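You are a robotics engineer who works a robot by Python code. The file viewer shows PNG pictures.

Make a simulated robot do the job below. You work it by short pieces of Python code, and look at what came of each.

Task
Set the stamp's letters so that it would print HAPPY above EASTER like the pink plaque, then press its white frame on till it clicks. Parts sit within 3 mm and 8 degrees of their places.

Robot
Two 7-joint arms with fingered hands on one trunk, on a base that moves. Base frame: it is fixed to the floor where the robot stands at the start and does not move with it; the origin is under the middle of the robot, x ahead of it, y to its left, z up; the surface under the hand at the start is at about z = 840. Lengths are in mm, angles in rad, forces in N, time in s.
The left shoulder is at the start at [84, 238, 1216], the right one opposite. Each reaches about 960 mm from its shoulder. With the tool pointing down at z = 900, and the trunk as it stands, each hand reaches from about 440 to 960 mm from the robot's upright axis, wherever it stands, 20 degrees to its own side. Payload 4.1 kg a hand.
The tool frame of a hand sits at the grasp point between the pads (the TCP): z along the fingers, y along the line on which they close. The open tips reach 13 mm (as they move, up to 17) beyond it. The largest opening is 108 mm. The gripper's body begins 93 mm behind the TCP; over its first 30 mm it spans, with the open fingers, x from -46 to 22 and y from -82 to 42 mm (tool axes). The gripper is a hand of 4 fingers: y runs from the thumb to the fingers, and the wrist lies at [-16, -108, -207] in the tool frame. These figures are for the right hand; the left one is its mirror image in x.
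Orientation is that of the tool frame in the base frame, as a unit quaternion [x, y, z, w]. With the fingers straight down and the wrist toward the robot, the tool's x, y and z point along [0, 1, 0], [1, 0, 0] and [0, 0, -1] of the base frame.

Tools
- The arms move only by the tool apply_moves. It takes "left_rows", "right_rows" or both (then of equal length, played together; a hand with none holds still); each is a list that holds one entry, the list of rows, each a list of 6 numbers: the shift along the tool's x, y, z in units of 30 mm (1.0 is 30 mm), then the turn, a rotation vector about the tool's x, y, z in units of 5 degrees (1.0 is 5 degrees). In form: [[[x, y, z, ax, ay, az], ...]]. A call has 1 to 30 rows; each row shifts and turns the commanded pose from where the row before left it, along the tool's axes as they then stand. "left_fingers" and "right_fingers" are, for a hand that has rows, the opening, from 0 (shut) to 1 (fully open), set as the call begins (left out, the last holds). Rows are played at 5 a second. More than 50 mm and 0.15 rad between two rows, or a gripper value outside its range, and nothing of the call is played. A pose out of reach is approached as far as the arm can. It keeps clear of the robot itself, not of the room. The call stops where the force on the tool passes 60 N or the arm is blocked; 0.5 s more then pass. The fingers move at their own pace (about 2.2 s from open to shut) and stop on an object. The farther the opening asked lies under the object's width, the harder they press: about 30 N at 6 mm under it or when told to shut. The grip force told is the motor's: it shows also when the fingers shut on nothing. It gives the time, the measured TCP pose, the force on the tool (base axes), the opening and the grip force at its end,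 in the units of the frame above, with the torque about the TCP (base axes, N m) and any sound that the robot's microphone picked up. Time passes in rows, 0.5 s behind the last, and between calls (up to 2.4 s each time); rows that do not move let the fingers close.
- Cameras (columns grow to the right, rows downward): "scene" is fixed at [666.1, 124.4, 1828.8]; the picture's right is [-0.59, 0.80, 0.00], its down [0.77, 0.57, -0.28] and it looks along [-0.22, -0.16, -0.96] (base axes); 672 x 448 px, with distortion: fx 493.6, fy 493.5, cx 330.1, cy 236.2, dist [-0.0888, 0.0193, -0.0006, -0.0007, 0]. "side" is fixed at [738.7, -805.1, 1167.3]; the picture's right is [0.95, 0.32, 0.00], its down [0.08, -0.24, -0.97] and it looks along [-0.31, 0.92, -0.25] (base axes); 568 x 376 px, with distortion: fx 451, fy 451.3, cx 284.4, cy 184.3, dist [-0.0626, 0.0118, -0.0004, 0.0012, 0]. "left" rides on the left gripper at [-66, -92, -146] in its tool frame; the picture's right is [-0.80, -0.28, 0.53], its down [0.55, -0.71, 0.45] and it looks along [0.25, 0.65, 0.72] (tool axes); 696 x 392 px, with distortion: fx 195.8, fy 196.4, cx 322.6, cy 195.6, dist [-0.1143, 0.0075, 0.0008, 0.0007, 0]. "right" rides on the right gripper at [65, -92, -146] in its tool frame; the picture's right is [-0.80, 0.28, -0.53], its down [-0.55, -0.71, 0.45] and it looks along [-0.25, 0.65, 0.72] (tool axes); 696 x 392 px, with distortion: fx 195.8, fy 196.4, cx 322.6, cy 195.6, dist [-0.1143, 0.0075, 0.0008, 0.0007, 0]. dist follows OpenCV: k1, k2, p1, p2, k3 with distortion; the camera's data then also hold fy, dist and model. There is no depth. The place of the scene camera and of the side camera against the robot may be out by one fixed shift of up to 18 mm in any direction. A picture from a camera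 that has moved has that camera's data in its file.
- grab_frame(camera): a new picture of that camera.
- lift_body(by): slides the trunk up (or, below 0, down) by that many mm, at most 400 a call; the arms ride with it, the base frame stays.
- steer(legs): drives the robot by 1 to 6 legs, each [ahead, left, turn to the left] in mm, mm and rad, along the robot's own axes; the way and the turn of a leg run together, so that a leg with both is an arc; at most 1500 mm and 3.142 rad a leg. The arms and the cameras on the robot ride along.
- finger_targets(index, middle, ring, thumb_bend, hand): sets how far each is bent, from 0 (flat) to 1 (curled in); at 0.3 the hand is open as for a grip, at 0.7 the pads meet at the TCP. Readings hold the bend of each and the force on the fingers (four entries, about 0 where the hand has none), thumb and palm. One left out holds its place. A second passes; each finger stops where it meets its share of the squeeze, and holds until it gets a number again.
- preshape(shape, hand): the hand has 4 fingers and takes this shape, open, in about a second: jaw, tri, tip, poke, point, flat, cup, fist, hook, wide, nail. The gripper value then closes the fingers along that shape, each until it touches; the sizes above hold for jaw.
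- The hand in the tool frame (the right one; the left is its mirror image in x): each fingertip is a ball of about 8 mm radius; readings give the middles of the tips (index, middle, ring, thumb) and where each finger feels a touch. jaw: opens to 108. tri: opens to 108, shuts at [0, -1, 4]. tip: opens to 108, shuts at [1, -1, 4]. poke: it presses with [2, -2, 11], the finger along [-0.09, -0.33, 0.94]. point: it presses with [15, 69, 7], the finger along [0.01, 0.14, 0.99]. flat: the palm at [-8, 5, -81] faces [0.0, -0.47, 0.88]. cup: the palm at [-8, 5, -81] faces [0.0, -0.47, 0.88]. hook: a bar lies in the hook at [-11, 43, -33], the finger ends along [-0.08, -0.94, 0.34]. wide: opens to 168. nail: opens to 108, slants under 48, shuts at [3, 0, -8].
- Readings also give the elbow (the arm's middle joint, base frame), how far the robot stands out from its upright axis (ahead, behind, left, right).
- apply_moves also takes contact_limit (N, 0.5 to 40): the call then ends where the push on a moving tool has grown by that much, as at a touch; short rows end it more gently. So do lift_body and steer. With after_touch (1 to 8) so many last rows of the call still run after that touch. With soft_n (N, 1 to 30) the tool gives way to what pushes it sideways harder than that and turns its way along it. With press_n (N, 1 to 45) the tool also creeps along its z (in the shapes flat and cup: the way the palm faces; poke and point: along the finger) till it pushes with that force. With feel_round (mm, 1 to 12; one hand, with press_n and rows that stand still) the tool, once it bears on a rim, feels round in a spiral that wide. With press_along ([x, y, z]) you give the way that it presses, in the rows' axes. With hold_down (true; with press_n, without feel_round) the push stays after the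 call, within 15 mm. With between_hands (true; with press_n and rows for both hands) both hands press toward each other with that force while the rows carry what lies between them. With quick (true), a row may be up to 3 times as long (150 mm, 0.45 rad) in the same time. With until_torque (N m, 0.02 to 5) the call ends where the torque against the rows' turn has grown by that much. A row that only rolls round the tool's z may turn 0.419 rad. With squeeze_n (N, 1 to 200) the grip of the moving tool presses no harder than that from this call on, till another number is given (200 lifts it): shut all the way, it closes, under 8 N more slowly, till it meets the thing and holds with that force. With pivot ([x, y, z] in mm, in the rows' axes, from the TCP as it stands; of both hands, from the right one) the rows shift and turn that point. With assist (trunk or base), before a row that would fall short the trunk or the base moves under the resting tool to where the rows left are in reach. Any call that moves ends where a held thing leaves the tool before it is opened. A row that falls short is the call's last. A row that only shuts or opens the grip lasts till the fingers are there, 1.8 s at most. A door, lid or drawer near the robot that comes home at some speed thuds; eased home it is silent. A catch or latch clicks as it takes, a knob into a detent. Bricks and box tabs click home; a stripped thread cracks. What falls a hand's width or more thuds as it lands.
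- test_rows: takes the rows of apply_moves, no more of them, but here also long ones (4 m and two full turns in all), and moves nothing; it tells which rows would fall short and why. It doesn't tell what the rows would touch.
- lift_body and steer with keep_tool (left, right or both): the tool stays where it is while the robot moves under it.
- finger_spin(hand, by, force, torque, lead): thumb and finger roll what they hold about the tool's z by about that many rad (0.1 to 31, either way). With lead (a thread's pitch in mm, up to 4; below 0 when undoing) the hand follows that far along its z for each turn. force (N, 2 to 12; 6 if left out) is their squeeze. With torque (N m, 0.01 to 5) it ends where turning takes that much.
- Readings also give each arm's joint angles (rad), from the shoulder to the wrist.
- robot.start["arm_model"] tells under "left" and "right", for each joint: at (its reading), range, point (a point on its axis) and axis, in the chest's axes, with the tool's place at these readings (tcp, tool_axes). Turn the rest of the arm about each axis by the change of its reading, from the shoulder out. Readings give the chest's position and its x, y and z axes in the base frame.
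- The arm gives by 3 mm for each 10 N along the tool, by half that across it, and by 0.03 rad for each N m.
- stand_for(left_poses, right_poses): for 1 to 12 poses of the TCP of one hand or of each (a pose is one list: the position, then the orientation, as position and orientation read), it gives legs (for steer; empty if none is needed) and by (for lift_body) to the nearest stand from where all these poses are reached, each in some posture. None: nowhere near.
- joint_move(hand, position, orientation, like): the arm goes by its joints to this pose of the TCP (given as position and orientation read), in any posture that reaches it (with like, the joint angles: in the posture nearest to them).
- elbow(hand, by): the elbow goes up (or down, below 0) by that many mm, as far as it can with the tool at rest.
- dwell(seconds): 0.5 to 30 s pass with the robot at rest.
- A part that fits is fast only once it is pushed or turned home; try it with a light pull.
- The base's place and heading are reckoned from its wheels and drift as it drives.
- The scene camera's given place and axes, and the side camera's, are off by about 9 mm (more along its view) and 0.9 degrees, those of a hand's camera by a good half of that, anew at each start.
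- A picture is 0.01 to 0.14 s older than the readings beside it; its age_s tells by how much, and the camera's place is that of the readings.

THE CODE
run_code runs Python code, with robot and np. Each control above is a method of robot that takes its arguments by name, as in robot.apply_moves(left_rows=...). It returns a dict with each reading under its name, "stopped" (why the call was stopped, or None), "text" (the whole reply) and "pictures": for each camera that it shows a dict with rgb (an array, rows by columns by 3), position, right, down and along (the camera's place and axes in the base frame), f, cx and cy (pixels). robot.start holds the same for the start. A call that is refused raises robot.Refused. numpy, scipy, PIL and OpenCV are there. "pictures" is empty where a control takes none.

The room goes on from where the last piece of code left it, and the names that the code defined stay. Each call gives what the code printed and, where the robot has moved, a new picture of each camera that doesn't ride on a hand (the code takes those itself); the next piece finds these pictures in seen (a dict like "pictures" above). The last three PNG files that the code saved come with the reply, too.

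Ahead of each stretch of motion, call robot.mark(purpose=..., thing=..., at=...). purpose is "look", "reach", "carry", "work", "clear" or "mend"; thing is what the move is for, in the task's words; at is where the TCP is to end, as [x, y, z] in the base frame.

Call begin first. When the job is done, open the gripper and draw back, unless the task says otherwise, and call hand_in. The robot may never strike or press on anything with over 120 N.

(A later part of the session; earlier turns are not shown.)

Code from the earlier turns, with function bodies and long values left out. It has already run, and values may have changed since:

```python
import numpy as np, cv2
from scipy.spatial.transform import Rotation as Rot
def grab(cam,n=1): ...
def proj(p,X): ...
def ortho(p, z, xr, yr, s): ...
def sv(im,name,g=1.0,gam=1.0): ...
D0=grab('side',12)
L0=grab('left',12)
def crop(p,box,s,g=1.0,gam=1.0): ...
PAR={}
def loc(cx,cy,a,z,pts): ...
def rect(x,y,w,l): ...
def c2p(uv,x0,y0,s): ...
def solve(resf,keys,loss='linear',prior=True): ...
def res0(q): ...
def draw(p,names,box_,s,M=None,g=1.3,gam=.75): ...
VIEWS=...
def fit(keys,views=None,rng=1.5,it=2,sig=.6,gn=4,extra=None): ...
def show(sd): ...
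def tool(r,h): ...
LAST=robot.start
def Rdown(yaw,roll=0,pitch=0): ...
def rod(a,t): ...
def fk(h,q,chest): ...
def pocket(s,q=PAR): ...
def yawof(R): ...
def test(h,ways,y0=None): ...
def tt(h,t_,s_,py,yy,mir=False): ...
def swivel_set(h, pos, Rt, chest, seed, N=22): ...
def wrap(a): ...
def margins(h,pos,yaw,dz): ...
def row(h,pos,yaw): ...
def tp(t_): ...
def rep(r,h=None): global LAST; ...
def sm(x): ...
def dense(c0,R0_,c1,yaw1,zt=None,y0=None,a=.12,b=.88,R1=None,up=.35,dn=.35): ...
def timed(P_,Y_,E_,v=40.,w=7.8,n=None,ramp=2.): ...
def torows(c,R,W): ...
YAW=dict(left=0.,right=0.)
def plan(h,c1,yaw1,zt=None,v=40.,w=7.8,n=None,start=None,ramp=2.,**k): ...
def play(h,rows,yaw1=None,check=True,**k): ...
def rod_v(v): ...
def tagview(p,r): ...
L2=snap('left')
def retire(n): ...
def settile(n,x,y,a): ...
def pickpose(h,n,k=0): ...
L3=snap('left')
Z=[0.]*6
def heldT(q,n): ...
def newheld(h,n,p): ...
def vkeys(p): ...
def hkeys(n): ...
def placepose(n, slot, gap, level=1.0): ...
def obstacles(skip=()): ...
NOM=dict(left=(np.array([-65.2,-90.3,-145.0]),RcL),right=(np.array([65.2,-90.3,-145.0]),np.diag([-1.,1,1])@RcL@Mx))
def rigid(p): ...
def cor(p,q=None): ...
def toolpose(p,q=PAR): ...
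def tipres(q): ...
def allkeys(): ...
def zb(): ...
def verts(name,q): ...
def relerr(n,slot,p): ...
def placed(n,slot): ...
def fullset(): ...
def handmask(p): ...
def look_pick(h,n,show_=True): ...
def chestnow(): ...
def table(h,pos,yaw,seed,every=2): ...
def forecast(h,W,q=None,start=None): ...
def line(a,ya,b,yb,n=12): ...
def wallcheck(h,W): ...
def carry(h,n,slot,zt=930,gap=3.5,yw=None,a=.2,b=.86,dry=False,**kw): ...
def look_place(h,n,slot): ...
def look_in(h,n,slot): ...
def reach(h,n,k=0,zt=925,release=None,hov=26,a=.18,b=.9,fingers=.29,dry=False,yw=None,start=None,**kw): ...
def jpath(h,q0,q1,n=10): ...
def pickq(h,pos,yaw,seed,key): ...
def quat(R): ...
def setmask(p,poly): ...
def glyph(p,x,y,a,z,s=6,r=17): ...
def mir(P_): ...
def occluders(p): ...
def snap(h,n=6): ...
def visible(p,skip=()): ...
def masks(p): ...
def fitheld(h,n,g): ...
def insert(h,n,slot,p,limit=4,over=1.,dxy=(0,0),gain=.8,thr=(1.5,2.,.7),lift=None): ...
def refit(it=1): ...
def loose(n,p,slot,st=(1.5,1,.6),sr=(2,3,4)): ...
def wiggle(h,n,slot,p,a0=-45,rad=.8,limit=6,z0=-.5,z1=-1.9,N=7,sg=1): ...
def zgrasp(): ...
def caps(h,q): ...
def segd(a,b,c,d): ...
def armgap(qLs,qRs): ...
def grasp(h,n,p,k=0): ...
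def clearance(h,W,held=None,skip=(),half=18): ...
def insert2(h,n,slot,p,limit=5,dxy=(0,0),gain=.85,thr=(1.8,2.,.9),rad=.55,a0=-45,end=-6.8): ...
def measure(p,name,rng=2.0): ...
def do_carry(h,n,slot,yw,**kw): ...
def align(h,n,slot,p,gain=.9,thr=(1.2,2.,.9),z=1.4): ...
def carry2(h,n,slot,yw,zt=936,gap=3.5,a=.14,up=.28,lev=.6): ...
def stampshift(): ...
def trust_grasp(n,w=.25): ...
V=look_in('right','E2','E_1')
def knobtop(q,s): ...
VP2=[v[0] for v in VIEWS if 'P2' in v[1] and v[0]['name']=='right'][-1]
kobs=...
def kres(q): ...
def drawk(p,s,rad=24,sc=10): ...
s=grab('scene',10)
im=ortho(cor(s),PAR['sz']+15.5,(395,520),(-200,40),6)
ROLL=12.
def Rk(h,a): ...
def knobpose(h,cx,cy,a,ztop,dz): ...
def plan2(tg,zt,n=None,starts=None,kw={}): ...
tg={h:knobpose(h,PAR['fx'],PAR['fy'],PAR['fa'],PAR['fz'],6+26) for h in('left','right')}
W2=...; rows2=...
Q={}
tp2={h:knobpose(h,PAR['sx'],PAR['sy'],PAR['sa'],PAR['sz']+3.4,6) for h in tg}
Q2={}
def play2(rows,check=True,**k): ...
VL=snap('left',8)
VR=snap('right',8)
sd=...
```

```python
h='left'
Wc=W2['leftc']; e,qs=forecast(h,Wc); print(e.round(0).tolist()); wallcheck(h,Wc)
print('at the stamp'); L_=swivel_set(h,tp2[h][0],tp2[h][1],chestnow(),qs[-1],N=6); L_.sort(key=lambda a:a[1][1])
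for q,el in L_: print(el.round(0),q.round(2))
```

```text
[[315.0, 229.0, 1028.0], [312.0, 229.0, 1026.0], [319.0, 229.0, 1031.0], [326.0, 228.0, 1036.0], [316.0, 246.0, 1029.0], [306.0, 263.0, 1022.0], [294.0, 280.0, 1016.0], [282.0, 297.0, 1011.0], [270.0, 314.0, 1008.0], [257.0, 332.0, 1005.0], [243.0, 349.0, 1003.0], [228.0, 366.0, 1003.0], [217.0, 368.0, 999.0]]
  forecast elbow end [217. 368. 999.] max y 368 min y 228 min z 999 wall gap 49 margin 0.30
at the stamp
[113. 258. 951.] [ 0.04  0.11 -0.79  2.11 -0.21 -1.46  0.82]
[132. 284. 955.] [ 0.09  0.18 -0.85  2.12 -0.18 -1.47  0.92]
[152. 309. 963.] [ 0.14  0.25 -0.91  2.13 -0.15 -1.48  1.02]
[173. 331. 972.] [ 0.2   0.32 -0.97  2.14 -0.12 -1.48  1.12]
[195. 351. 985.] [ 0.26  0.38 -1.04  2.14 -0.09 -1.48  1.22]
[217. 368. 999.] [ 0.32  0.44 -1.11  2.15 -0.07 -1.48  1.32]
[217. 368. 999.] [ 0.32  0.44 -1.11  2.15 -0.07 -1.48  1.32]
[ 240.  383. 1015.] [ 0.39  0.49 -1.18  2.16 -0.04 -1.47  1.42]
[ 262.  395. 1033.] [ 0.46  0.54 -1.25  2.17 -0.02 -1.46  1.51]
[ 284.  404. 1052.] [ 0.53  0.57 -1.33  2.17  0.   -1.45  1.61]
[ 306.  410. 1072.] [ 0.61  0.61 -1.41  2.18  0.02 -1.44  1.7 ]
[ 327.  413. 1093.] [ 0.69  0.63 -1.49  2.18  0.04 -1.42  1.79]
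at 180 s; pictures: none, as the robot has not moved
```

```python
import inspect
print({k:round(float(v),3) for k,v in PAR.items() if np.isscalar(v) and (k[0] in 'sfkz') and len(k)<=3})
print(LAST['text'])
```

```text
{'sx': 456.445, 'sy': -80.282, 'sa': -2.449, 'sz': 884.682, 'sL': 215.212, 'sW': 99.834, 'fx': 575.446, 'fy': -220.537, 'fa': -2.883, 'fz': 861.935, 'fL': 215.625, 'fW': 100.07, 'ft': 0.192, 'ky': 92.237, 'kl': 24.151, 'kw': 10.629, 'kh': 9.036, 'st': 6.297, 'zb': 858.518}
t: 180.4
left_position: [581.2, -126.8, 897.8]
left_orientation: [0.721, 0.685, -0.075, 0.074]
left_ft_force: [-0.7, -0.5, 0.1]
left_wrist_torque: [-0.02, -0.01, -0.04]
left_gripper_width: 20.2
left_grip_force: 0.0
left_shape: tip
left_bend: [0.62, 0.93, 0.95, 0.63]
left_finger forces: [0.1, 0.0, 0.1, 0.0, 0.1, 0.0]
left_fingertips: [[-0.2, 18.0, 4.0], [10.5, -4.0, -51.1], [27.7, -8.0, -59.2], [0.9, -19.3, 3.0]]
left_joint angles: [0.63, 0.117, -1.079, 1.607, 0.047, -1.347, 1.335]
left_elbow: [312.3, 230.7, 1038.0]
right_position: [571.8, -313.2, 896.4]
right_orientation: [0.723, 0.683, 0.075, -0.071]
right_ft_force: [-0.1, 0.4, -0.2]
right_wrist_torque: [0.02, 0.0, 0.01]
right_gripper_width: 28.1
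right_grip_force: 0.0
right_shape: tip
right_bend: [0.59, 0.93, 0.95, 0.59]
right_finger forces: [0.0, 0.1, 0.1, 0.0, 0.0, 0.0]
right_fingertips: [[-0.1, 21.2, 3.6], [-10.3, -3.7, -50.9], [-26.1, -7.6, -60.1], [-0.9, -21.8, 3.4]]
right_joint angles: [0.487, 1.199, -1.133, 1.988, 0.309, -0.744, 1.494]
right_elbow: [216.3, -573.4, 1211.2]
left joints allow a turn about the tool's z of: [1.222, -0.698]
right joints allow a turn about the tool's z of: [2.094, -6.283]
trunk travel left (down, up): [-846.0, 94.0]
robot x, y, heading: [-6.2, -2.5, -0.001]
stands out: [628.0, 289.0, 312.0, 649.0]
chest position: [4.4, -2.4, 1338.6]
chest axes: [[1.0, 0.0, -0.0034], [0.0, 1.0, 0.0018], [0.0034, -0.0018, 1.0]]
stops so far: 1
at 180 s; pictures: none, as the robot has not moved
```

```python
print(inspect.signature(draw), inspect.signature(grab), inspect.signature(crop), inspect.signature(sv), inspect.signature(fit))
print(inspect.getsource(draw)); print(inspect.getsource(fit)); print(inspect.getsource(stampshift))
from PIL import Image
a=draw(VL,['frame','slots'],None,2) if False else None
```

```text
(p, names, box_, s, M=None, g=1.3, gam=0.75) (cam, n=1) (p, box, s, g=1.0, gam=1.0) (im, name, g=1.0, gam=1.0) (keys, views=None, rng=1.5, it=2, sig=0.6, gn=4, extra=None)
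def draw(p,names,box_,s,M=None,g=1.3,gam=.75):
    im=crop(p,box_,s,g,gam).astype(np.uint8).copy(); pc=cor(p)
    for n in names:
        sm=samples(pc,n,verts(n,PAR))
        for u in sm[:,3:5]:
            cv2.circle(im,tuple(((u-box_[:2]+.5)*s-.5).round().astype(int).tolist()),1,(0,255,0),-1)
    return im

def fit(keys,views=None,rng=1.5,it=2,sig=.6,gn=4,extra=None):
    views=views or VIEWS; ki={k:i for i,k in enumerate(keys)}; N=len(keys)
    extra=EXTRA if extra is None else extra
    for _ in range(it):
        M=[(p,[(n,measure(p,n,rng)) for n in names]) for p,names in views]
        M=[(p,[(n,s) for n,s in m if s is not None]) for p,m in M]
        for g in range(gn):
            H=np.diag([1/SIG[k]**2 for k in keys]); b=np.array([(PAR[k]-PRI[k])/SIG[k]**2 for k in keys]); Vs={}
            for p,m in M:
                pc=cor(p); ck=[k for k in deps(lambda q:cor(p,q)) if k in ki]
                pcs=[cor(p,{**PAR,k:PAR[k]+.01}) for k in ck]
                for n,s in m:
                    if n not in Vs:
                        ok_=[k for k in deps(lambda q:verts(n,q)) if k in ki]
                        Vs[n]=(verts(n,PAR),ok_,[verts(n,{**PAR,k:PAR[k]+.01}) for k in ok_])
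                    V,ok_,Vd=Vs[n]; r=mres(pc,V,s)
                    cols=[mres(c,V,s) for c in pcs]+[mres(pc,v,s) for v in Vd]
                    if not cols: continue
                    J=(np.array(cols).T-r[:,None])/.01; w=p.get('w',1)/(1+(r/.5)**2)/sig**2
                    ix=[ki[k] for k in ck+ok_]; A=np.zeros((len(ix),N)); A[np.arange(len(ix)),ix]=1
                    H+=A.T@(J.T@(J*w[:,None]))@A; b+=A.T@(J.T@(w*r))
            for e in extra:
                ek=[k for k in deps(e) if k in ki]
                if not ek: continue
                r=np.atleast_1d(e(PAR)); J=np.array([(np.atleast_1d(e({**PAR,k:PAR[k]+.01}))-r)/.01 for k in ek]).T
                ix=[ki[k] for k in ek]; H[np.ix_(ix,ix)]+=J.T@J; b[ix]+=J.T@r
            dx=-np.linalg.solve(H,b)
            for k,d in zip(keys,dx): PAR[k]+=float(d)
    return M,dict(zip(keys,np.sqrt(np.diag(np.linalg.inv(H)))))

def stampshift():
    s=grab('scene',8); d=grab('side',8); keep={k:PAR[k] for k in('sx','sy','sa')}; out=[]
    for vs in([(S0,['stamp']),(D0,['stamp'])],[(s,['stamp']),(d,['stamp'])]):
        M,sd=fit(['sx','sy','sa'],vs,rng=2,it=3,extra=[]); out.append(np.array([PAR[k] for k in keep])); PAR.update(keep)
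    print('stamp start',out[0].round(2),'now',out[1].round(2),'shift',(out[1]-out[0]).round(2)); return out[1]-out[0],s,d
at 180 s; pictures: none, as the robot has not moved
```

```python
sv(draw(VL,['frame','slots'],np.array([150,100,550,392]),3),'a.png')
sv(draw(VR,['frame','slots'],np.array([100,100,500,392]),3),'b.png')
s=grab('scene',6); 
sv(crop(s,np.array([170,90,450,370]),4),'c.png')
for h,p in(('left',VL),('right',VR)):
    c,R=toolpose(p); t,Rt=knobpose(h,PAR['fx'],PAR['fy'],PAR['fa'],PAR['fz'],6)
    print(h,c.round(2),t.round(2),np.degrees(Rot.from_matrix(Rt@R.T).as_rotvec()).round(2), tool(LAST,h)[0])
```

```text
left [ 581.03 -128.71  897.92] [ 580.93 -127.58  871.12] [-0.01  0.19  0.08] [ 581.2 -126.8  897.8]
right [ 570.74 -313.04  897.71] [ 571.56 -313.58  871.12] [ 0.13 -0.03  0.29] [ 571.8 -313.2  896.4]
at 180 s; pictures: a.png, b.png, c.png
```

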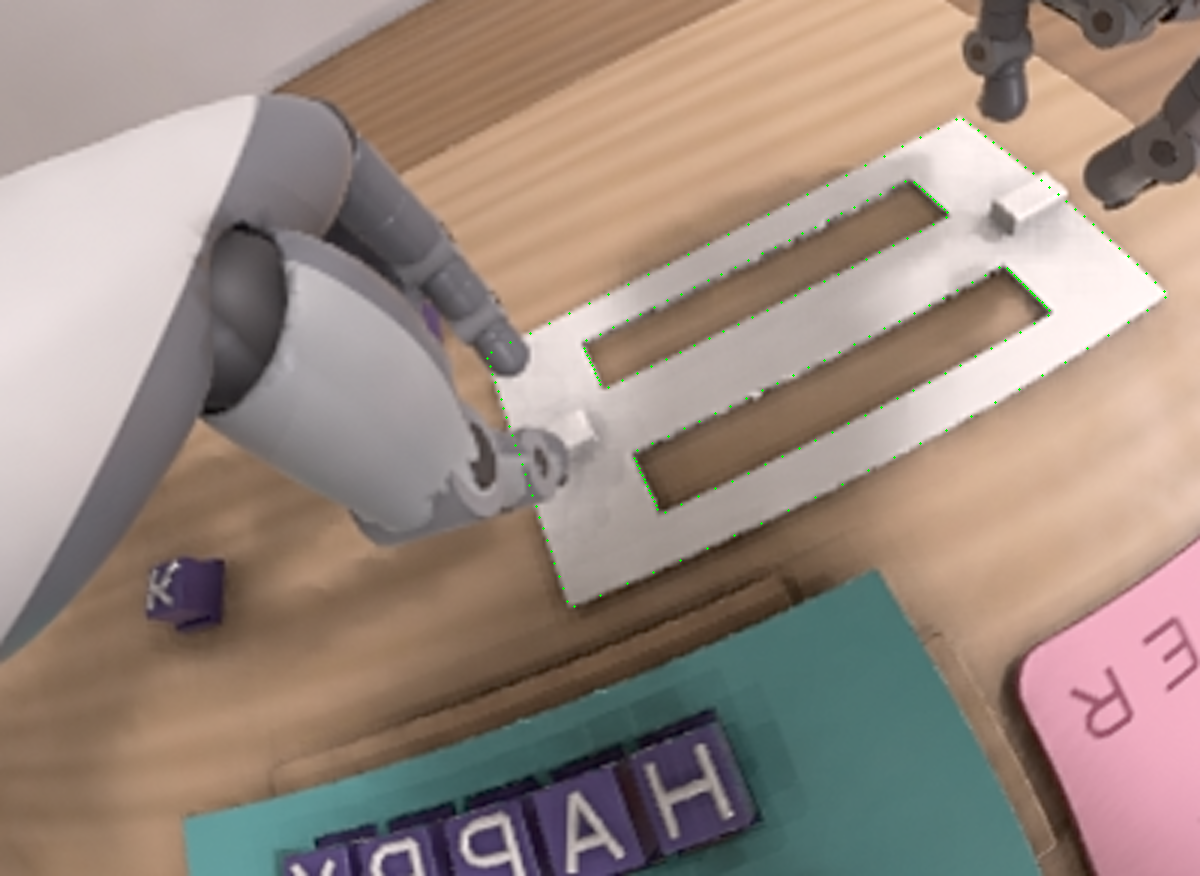

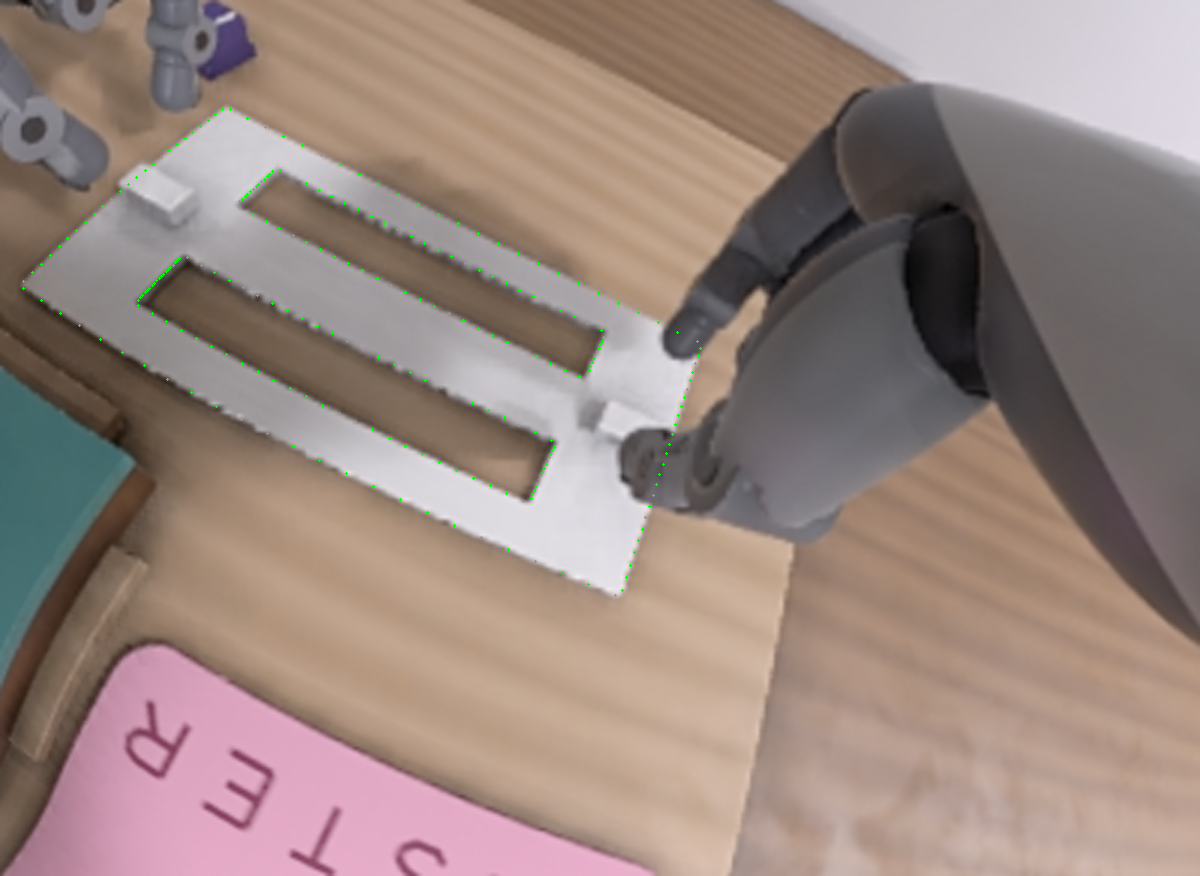

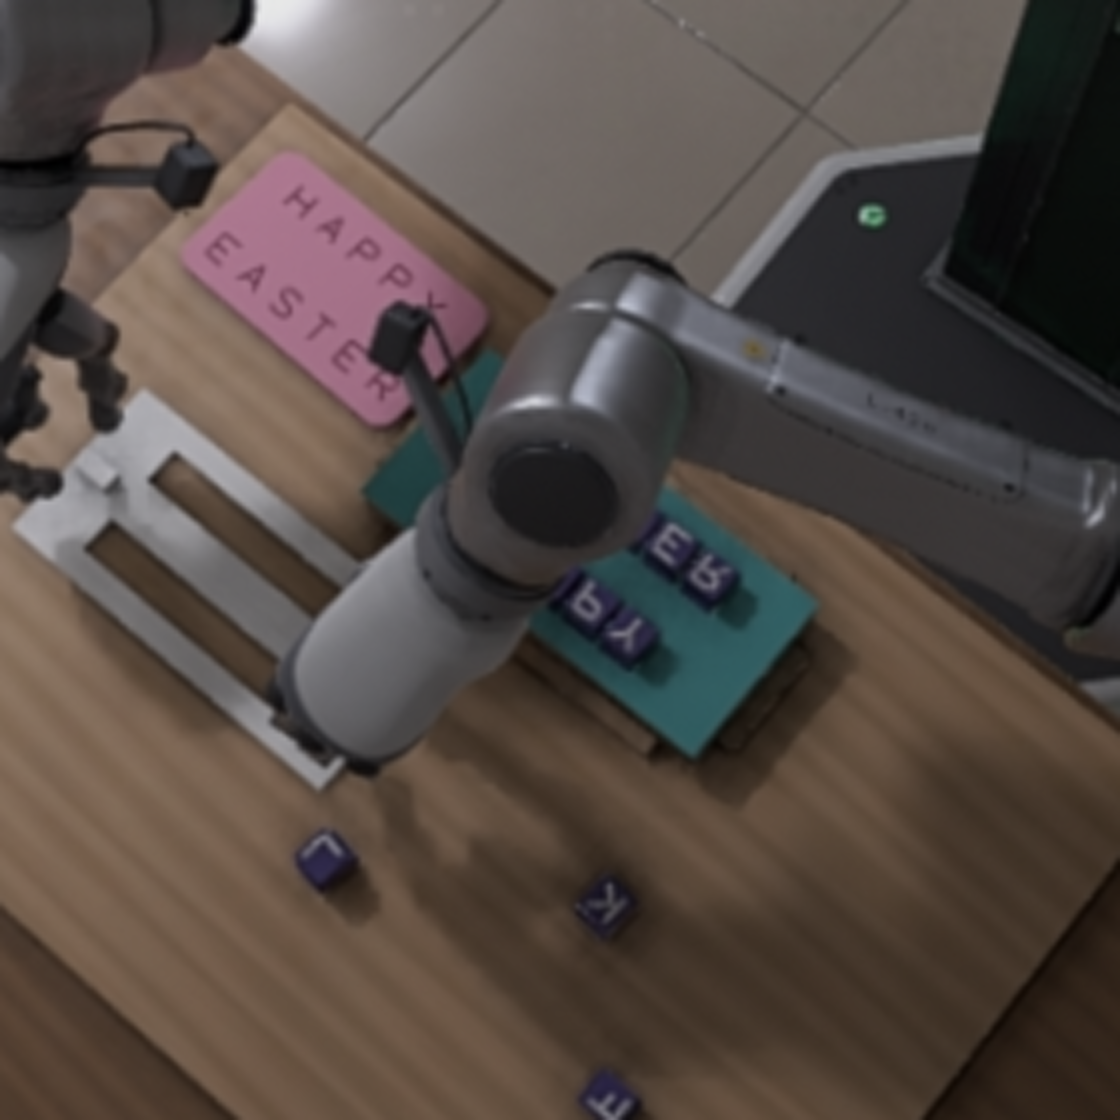

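```python
def line2(starts,tgs,fr):
    rows={};W={}
    for h in starts:
        c,R=starts[h]; c1,R1=tgs[h]; rv=Rot.from_matrix(R1@R.T).as_rotvec()
        W[h]=[(c+(c1-c)*f,Rot.from_rotvec(rv*f).as_matrix()@R) for f in fr]
        rows[h]=torows(c,R,W[h])
    return rows,W
st={'left':toolpose(VL),'right':toolpose(VR)}
tg={h:knobpose(h,PAR['fx'],PAR['fy'],PAR['fa'],PAR['fz'],6) for h in st}
rows,W=line2(st,tg,[.18,.36,.54,.72,.86,.95,1.])
robot.mark(purpose='reach',thing='white frame',at=[float(v) for v in tg['left'][0]])
r=play2(rows,right_fingers=.2,contact_limit=3)
print(r['text'])
VL=snap('left'); VR=snap('right')
```

```text
t 182.0 stopped: None
  left [ 581.3 -126.5  871.5] yaw -3.08 tilt [ -0.16 -12.01] F [0.3, 0.5, -1.5] w 20.2 g 0.1 
    q [0.606, 0.112, -1.094, 1.546, 0.019, -1.281, 1.344] el [307.3, 229.5, 1029.6] 
    tips [[-0.2, 18.0, 4.0], [10.5, -4.0, -51.1], [27.7, -8.0, -59.2], [0.9, -19.3, 3.0]] [0.0, 0.1, 0.1, 0.0, 0.0, 0.0]
  right [ 572.9 -315.3  869.4] yaw -2.59 tilt [ 0.19 11.93] F [-0.1, 0.4, 1.0] w 20.1 g 0.1 
    q [0.459, 1.155, -1.133, 1.92, 0.279, -0.7, 1.478] el [212.4, -568.5, 1191.9] 
    tips [[0.1, 17.5, 3.8], [-8.6, -4.1, -51.0], [-26.1, -7.6, -60.1], [-0.3, -18.9, 3.2]] [0.0, 0.0, 0.1, 0.0, 0.2, 0.0]
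  # left joints allow a turn about the tool's z of: [1.222, -0.698]
  # right joints allow a turn about the tool's z of: [2.094, -5.934]
  # stops so far: 1
[628.0, 289.0, 312.0, 644.0]
t: 182.0
left_position: [581.3, -126.5, 871.5]
left_orientation: [0.722, 0.684, -0.075, 0.073]
left_ft_force: [0.3, 0.5, -1.5]
left_wrist_torque: [0.01, -0.02, -0.01]
left_gripper_width: 20.2
left_grip_force: 0.1
left_shape: tip
left_bend: [0.62, 0.93, 0.95, 0.63]
left_finger forces: [0.0, 0.1, 0.1, 0.0, 0.0, 0.0]
left_fingertips: [[-0.2, 18.0, 4.0], [10.5, -4.0, -51.1], [27.7, -8.0, -59.2], [0.9, -19.3, 3.0]]
left_joint angles: [0.606, 0.112, -1.094, 1.546, 0.019, -1.281, 1.344]
left_elbow: [307.3, 229.5, 1029.6]
right_position: [572.9, -315.3, 869.4]
right_orientation: [0.719, 0.687, 0.074, -0.073]
right_ft_force: [-0.1, 0.4, 1.0]
right_wrist_torque: [0.03, 0.02, 0.01]
right_gripper_width: 20.1
right_grip_force: 0.1
right_shape: tip
right_bend: [0.62, 0.93, 0.95, 0.63]
right_finger forces: [0.0, 0.0, 0.1, 0.0, 0.2, 0.0]
right_fingertips: [[0.1, 17.5, 3.8], [-8.6, -4.1, -51.0], [-26.1, -7.6, -60.1], [-0.3, -18.9, 3.2]]
right_joint angles: [0.459, 1.155, -1.133, 1.92, 0.279, -0.7, 1.478]
right_elbow: [212.4, -568.5, 1191.9]
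left joints allow a turn about the tool's z of: [1.222, -0.698]
right joints allow a turn about the tool's z of: [2.094, -5.934]
trunk travel left (down, up): [-846.0, 94.0]
robot x, y, heading: [-6.2, -2.5, -0.001]
stands out: [628.0, 289.0, 312.0, 644.0]
chest position: [4.3, -2.4, 1338.7]
chest axes: [[1.0, 0.0, -0.0034], [0.0, 1.0, 0.0019], [0.0034, -0.0019, 1.0]]
stops so far: 1
at 182 s; pictures: scene, side
```

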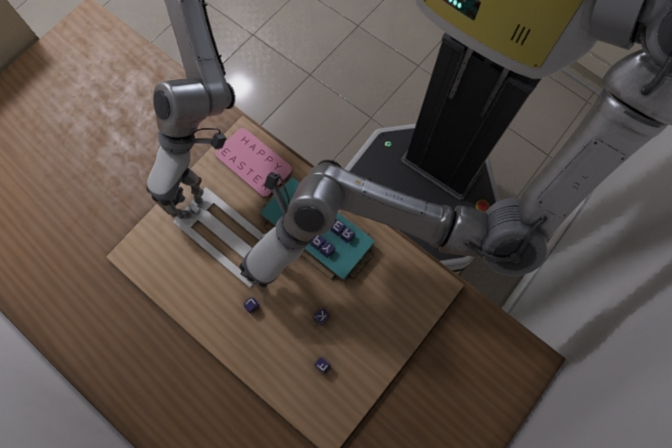

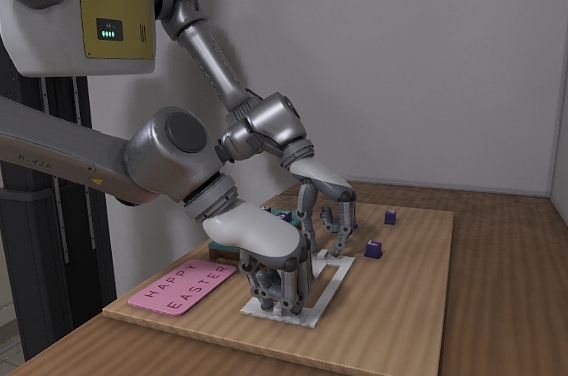

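```python
for h,p in(('left',VL),('right',VR)):
    p['full']=fullset()
    M,sd=fit(vkeys(p),[(p,['frame','slots','stamp'])],rng=3,it=2); M,sd=fit(vkeys(p),[(p,['frame','slots','stamp'])],rng=1.5,it=3)
    c,R=toolpose(p); t,Rt=tg[h]
    print(h,c.round(2),t.round(2),(c-t).round(2),np.degrees(Rot.from_matrix(Rt@R.T).as_rotvec()).round(2), tool(LAST,h)[0],{k[-2:]:round(v,2) for k,v in sd.items()})
sv(draw(VL,['frame','slots','stamp'],np.array([150,60,550,392]),3),'a.png')
sv(draw(VR,['frame','slots','stamp'],np.array([70,60,470,392]),3),'b.png')
d=grab('side',6); sv(crop(d,np.array([210,200,400,340]),6),'c.png')
```

```text
left [ 581.03 -127.92  871.19] [ 580.93 -127.58  871.12] [ 0.1  -0.34  0.07] [-0.    0.1   0.09] [ 581.3 -126.5  871.5] {'t0': np.float64(0.06), 't1': np.float64(0.07), 't2': np.float64(0.15), 'r0': np.float64(0.05), 'r1': np.float64(0.09), 'r2': np.float64(0.03)}
right [ 571.84 -314.18  870.97] [ 571.56 -313.58  871.12] [ 0.28 -0.6  -0.15] [-0.07 -0.24 -0.22] [ 572.9 -315.3  869.4] {'t0': np.float64(0.12), 't1': np.float64(0.09), 't2': np.float64(0.21), 'r0': np.float64(0.08), 'r1': np.float64(0.09), 'r2': np.float64(0.05)}
at 182 s; pictures: a.png, b.png, c.png
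```

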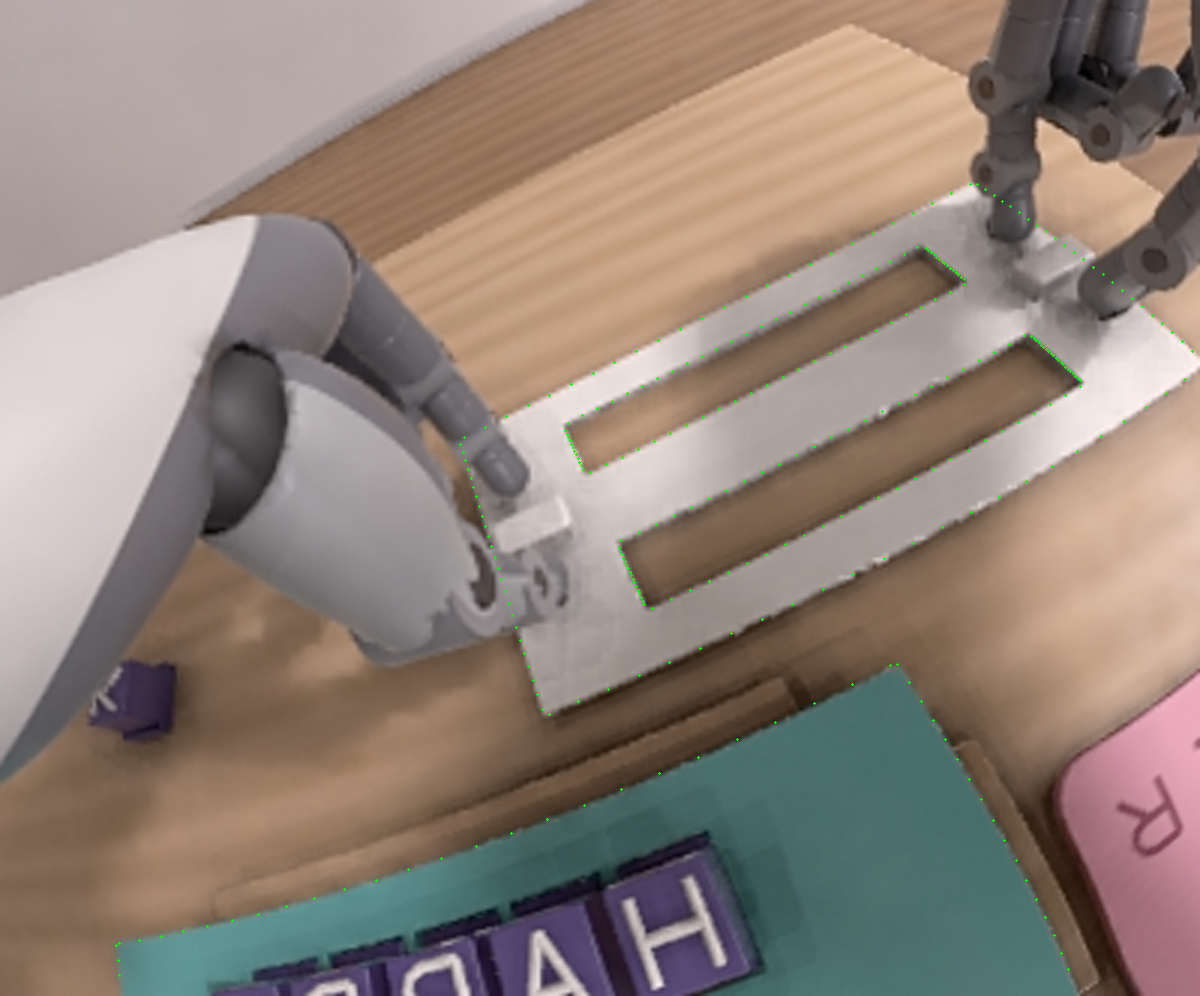

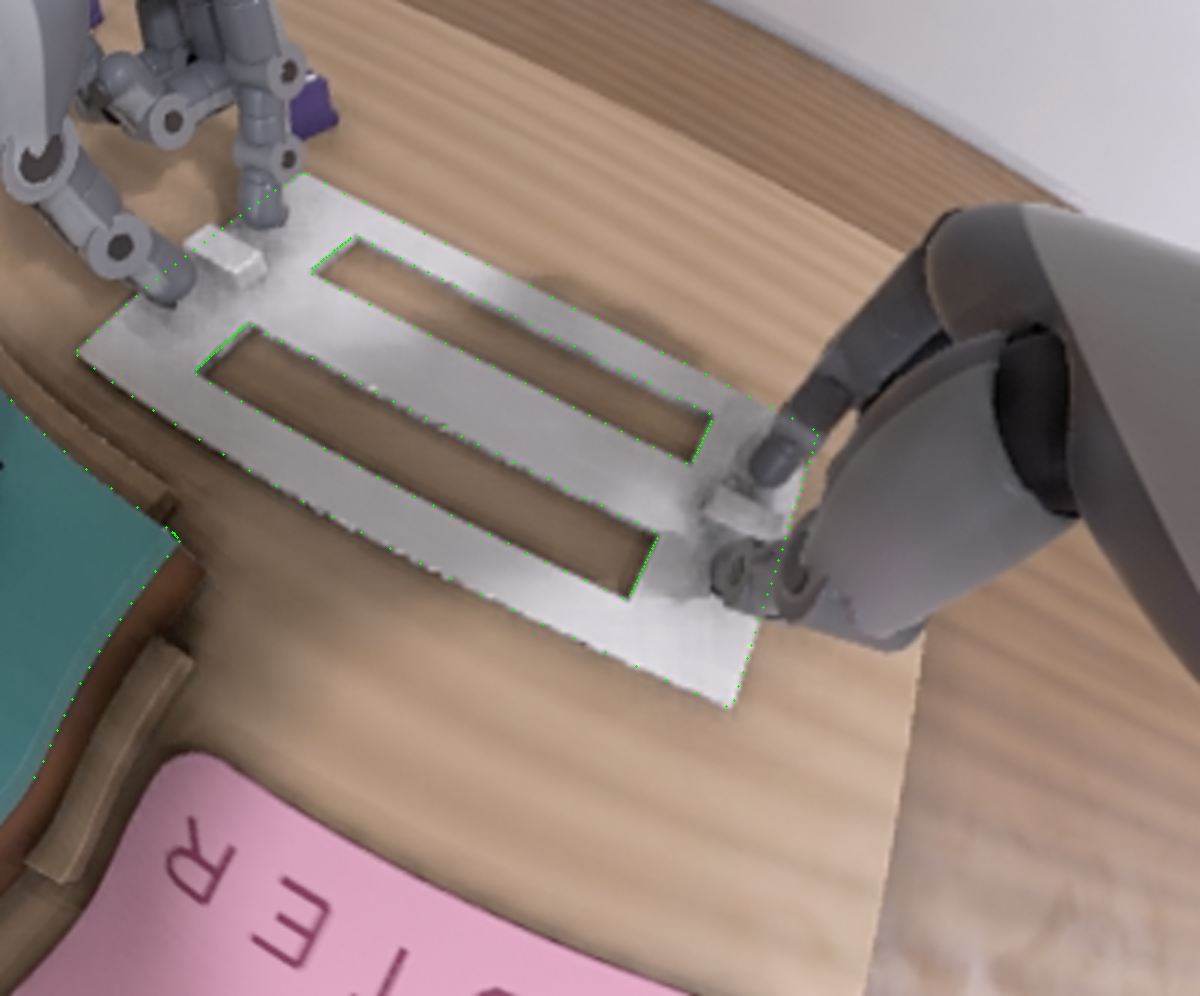

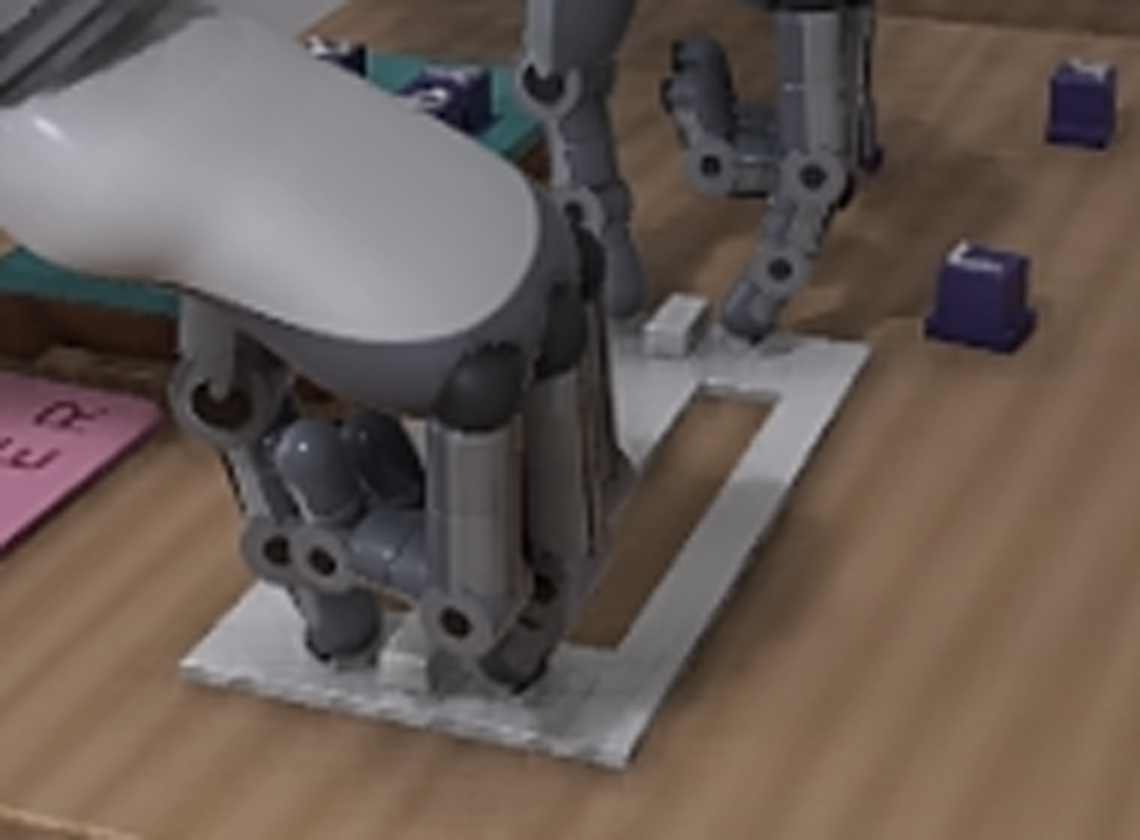

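```python
r=rep(robot.apply_moves(left_rows=[[Z]],right_rows=[[Z]],left_fingers=0,right_fingers=0,squeeze_n=14))
print(r['text'])
VL0,VR0=VL,VR
VL=snap('left'); VR=snap('right')
sv(draw(VL,['frame','slots','stamp'],np.array([150,60,550,392]),3),'a.png')
sv(draw(VR,['frame','slots','stamp'],np.array([70,60,470,392]),3),'b.png')
d=grab('side',6); sv(crop(d,np.array([210,200,400,340]),6),'c.png')
```

```text
t 183.5 stopped: None
  left [ 581.4 -126.6  871.7] yaw -3.08 tilt [ -0.16 -12.01] F [-0.6, -0.3, 2.4] w 7.7 g 4.7 
    q [0.606, 0.112, -1.094, 1.546, 0.021, -1.281, 1.344] el [307.3, 229.5, 1029.6] 
    tips [[-1.2, 10.7, 4.4], [9.9, -3.6, -56.8], [27.3, -7.3, -66.5], [-1.2, -11.7, 2.7]] [4.6, 0.1, 0.1, 0.0, 5.1, 0.1]
  right [ 572.6 -315.2  869.2] yaw -2.59 tilt [ 0.19 11.93] F [0.5, 0.5, -0.1] w 8.4 g 14.6 
    q [0.459, 1.155, -1.133, 1.918, 0.279, -0.7, 1.478] el [212.4, -568.5, 1191.9] 
    tips [[1.1, 9.5, 4.1], [-9.0, -3.0, -57.7], [-27.3, -6.8, -67.0], [0.4, -11.5, 3.7]] [12.3, 0.1, 0.1, 0.0, 12.1, 0.0]
  # left_touch: [[-1.6, 6.2, 7.4], -, -, [-0.4, -6.4, 6.4]]
  # right_touch: [[0.6, 4.2, 4.3], -, -, [0.1, -7.2, 3.9]]
  # left joints allow a turn about the tool's z of: [1.222, -0.698]
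  # right joints allow a turn about the tool's z of: [2.094, -5.934]
  # stops so far: 1
t: 183.5
left_position: [581.4, -126.6, 871.7]
left_orientation: [0.722, 0.684, -0.075, 0.073]
left_ft_force: [-0.6, -0.3, 2.4]
left_mean force: [-0.01, 0.18, 1.06]
left_wrist_torque: [0.0, 0.02, -0.02]
left_gripper_width: 7.7
left_grip_force: 4.7
left_shape: tip
left_bend: [0.67, 0.97, 0.99, 0.67]
left_finger forces: [4.6, 0.1, 0.1, 0.0, 5.1, 0.1]
left_fingertips: [[-1.2, 10.7, 4.4], [9.9, -3.6, -56.8], [27.3, -7.3, -66.5], [-1.2, -11.7, 2.7]]
left_touch: [[-1.6, 6.2, 7.4], -, -, [-0.4, -6.4, 6.4]]
left_joint angles: [0.606, 0.112, -1.094, 1.546, 0.021, -1.281, 1.344]
left_elbow: [307.3, 229.5, 1029.6]
right_position: [572.6, -315.2, 869.2]
right_orientation: [0.719, 0.687, 0.074, -0.073]
right_ft_force: [0.5, 0.5, -0.1]
right_mean force: [0.05, -0.05, 0.18]
right_wrist_torque: [-0.03, 0.02, 0.01]
right_gripper_width: 8.4
right_grip_force: 14.6
right_shape: tip
right_bend: [0.68, 0.97, 0.99, 0.66]
right_finger forces: [12.3, 0.1, 0.1, 0.0, 12.1, 0.0]
right_fingertips: [[1.1, 9.5, 4.1], [-9.0, -3.0, -57.7], [-27.3, -6.8, -67.0], [0.4, -11.5, 3.7]]
right_touch: [[0.6, 4.2, 4.3], -, -, [0.1, -7.2, 3.9]]
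right_joint angles: [0.459, 1.155, -1.133, 1.918, 0.279, -0.7, 1.478]
right_elbow: [212.4, -568.5, 1191.9]
left joints allow a turn about the tool's z of: [1.222, -0.698]
right joints allow a turn about the tool's z of: [2.094, -5.934]
trunk travel left (down, up): [-846.0, 94.0]
robot x, y, heading: [-6.2, -2.5, -0.001]
stands out: [628.0, 289.0, 312.0, 644.0]
chest position: [4.0, -2.4, 1338.6]
chest axes: [[1.0, 0.0, -0.0031], [0.0, 1.0, 0.0019], [0.0031, -0.0019, 1.0]]
stops so far: 1
at 184 s; pictures: scene, side, a.png, b.png, c.png
```

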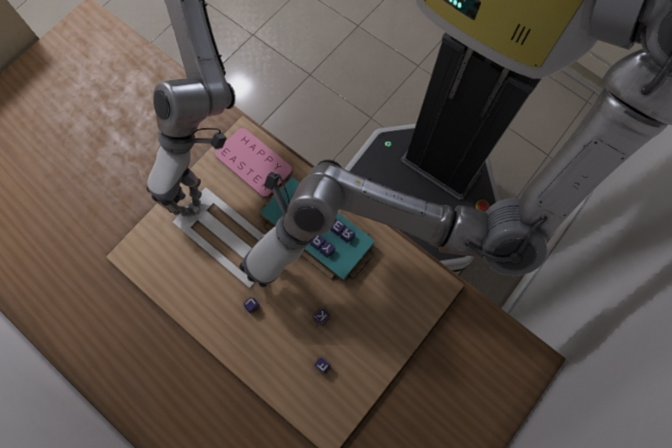

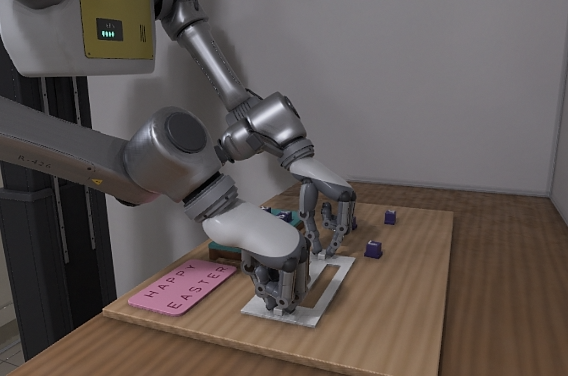

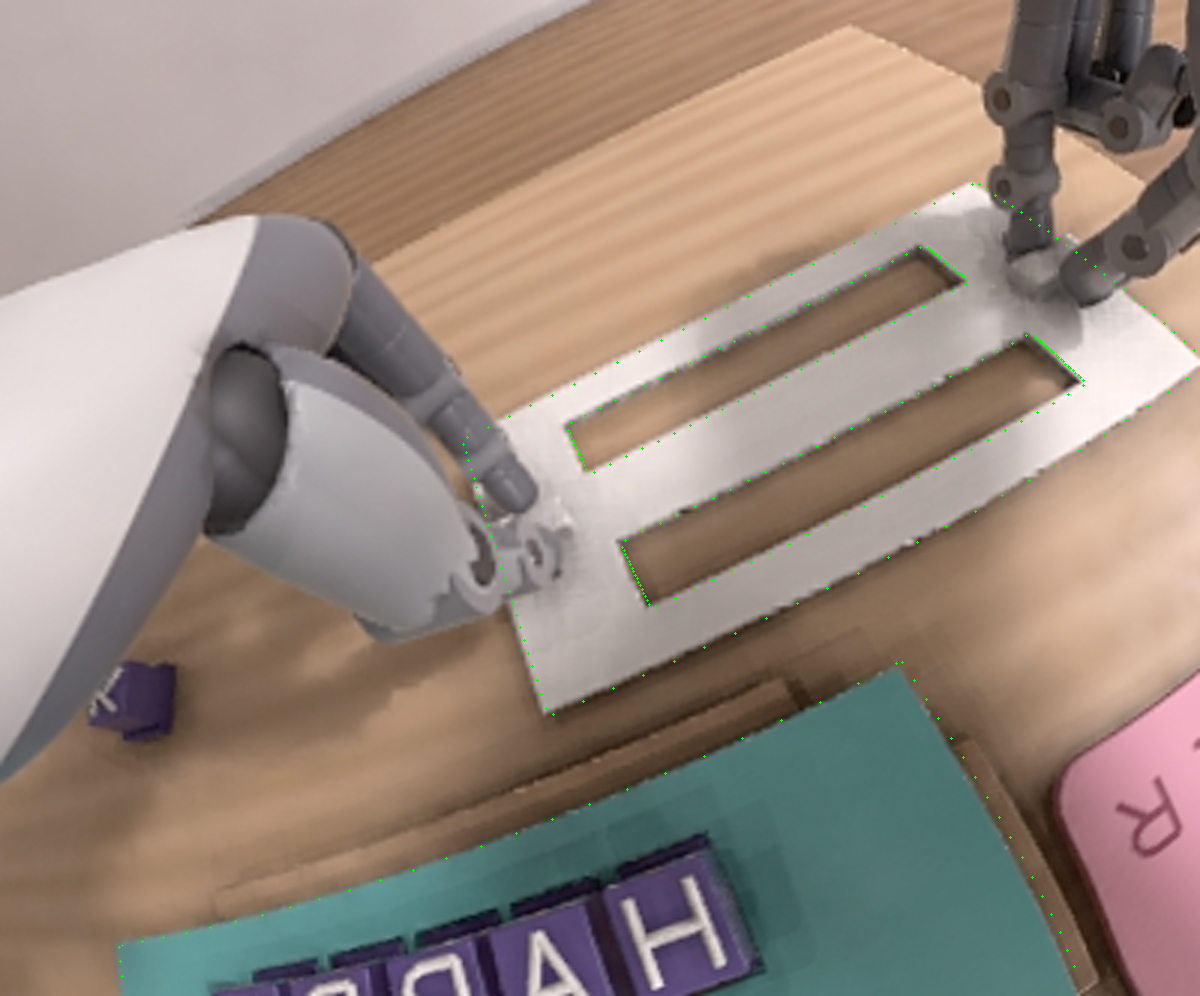

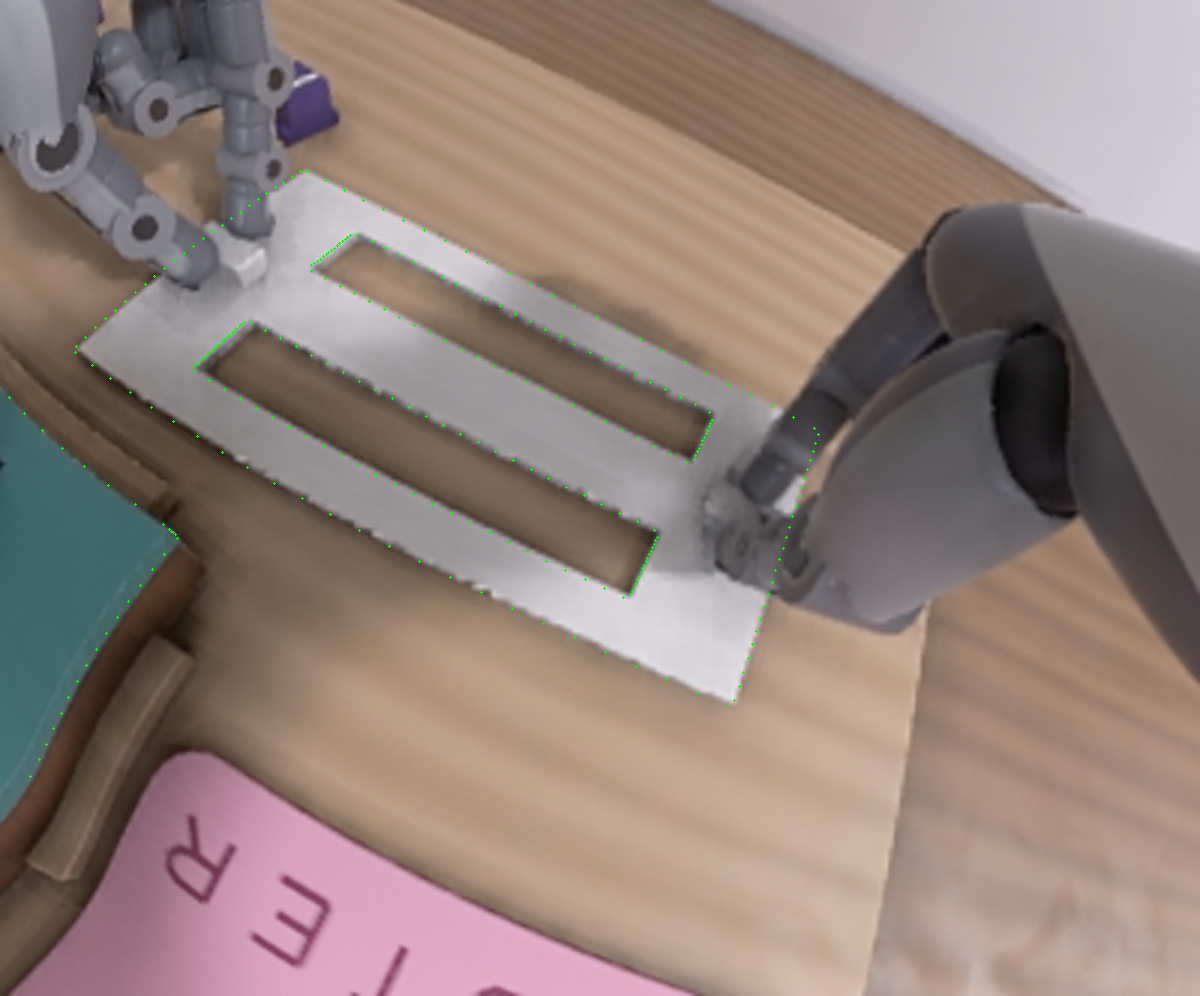

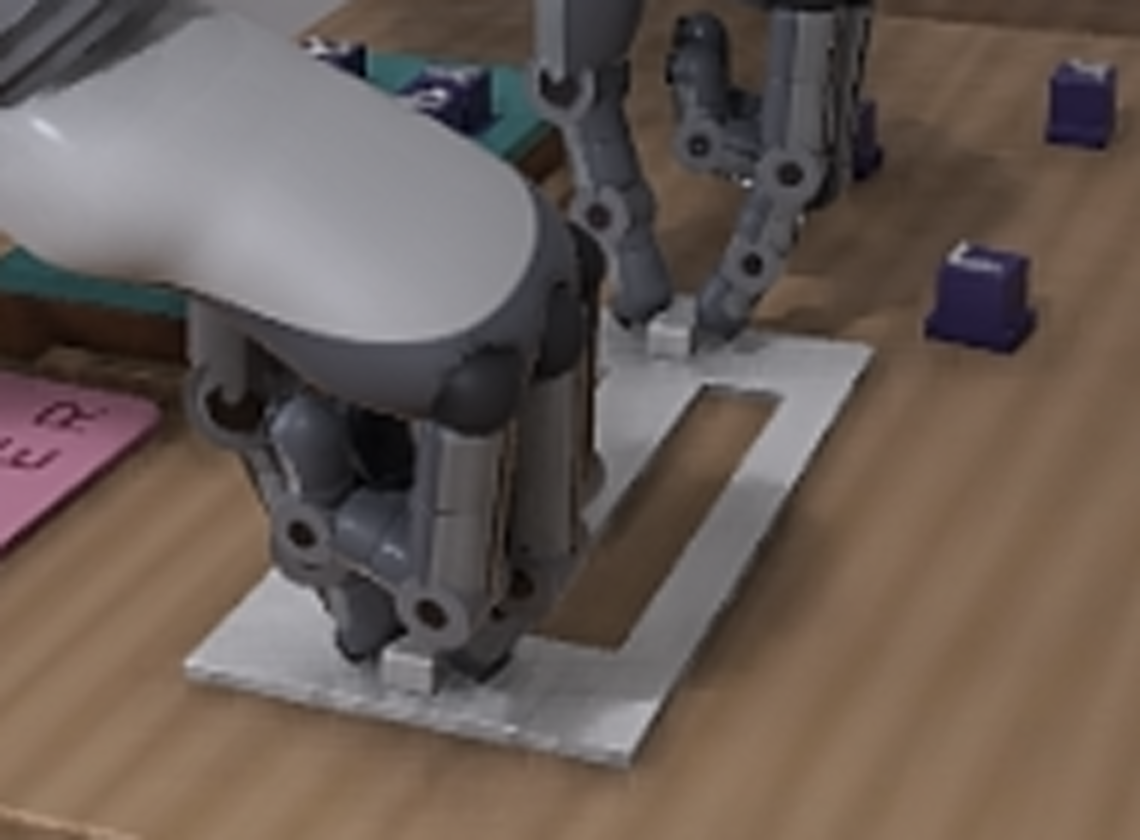

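```python
g=robot.grab_frame(camera='left'); print(g['text'])
```

```text
taken
at 184 s; pictures: none, as the robot has not moved
```

```python
for h,p,p0 in(('left',VL,VL0),('right',VR,VR0)):
    p['full']=fullset()
    M,sd=fit(vkeys(p),[(p,['frame','slots','stamp'])],rng=3,it=2); M,sd=fit(vkeys(p),[(p,['frame','slots','stamp'])],rng=1.5,it=3)
    c,R=toolpose(p); t,Rt=tg[h]
    print(h,c.round(2),(c-t).round(2),np.degrees(Rot.from_matrix(Rt@R.T).as_rotvec()).round(2))
st={'left':toolpose(VL),'right':toolpose(VR)}; GST=dict(st); GLAST=dict(LAST)
tgl={h:(st[h][0]+[0,0,10.],st[h][1]) for h in st}
rows,W=line2(st,tgl,[.2,.55,1.])
tp2={h:knobpose(h,PAR['sx'],PAR['sy'],PAR['sa'],PAR['sz']+3.4,6) for h in st}
robot.mark(purpose='carry',thing='white frame',at=[float(v) for v in tp2['left'][0]])
r=play2(rows,left_fingers=0,right_fingers=0,squeeze_n=14)
VL=snap('left'); VR=snap('right')
d=grab('side',6); sv(crop(d,np.array([210,200,400,340]),6),'c.png')
```

```text
left [ 580.59 -128.12  871.26] [-0.34 -0.54  0.14] [-0.01  0.02  0.2 ]
right [ 570.73 -314.09  870.78] [-0.83 -0.51 -0.35] [-0.03 -0.22 -0.24]
t 184.9 stopped: stopped in row 3 (left hand): the held thing left the tool; the commanded pose is now the measured one
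  left [ 582.4 -125.7  878.3] yaw -2.94 tilt [  0.1 -12.1] F [-0.4, 0.1, -0.6] w 0.0 g 8.3 
    q [0.609, 0.113, -1.084, 1.567, 0.033, -1.304, 1.333] el [304.6, 231.6, 1034.8] 
    tips [[-2.3, 7.0, 4.8], [8.7, -4.8, -51.6], [26.6, -7.6, -59.7], [-1.4, -7.9, 3.1]] [0.1, 0.0, 0.0, 0.1, 0.0, 0.0]
  right [ 572.4 -314.9  879.9] yaw -2.59 tilt [ 0.19 11.93] F [-0.6, -0.9, -0.9] w 8.4 g 14.1 
    q [0.476, 1.173, -1.145, 1.941, 0.284, -0.709, 1.491] el [215.5, -569.4, 1201.3] 
    tips [[1.1, 9.5, 4.1], [-9.3, -1.8, -62.7], [-27.3, -4.0, -71.1], [0.4, -11.5, 3.7]] [12.3, 0.0, 0.0, 0.0, 12.1, 0.0]
  # right_touch: [[1.7, 4.7, 3.9], -, -, [0.2, -7.8, 4.5]]
  # left joints allow a turn about the tool's z of: [1.222, -0.698]
  # right joints allow a turn about the tool's z of: [2.094, -5.934]
  # stops so far: 1
  # stopped in row 3 (left hand): the held thing left the tool; the commanded pose is now the measured one
[629.0, 289.0, 312.0, 645.0]
at 185 s; pictures: scene, side, c.png
```

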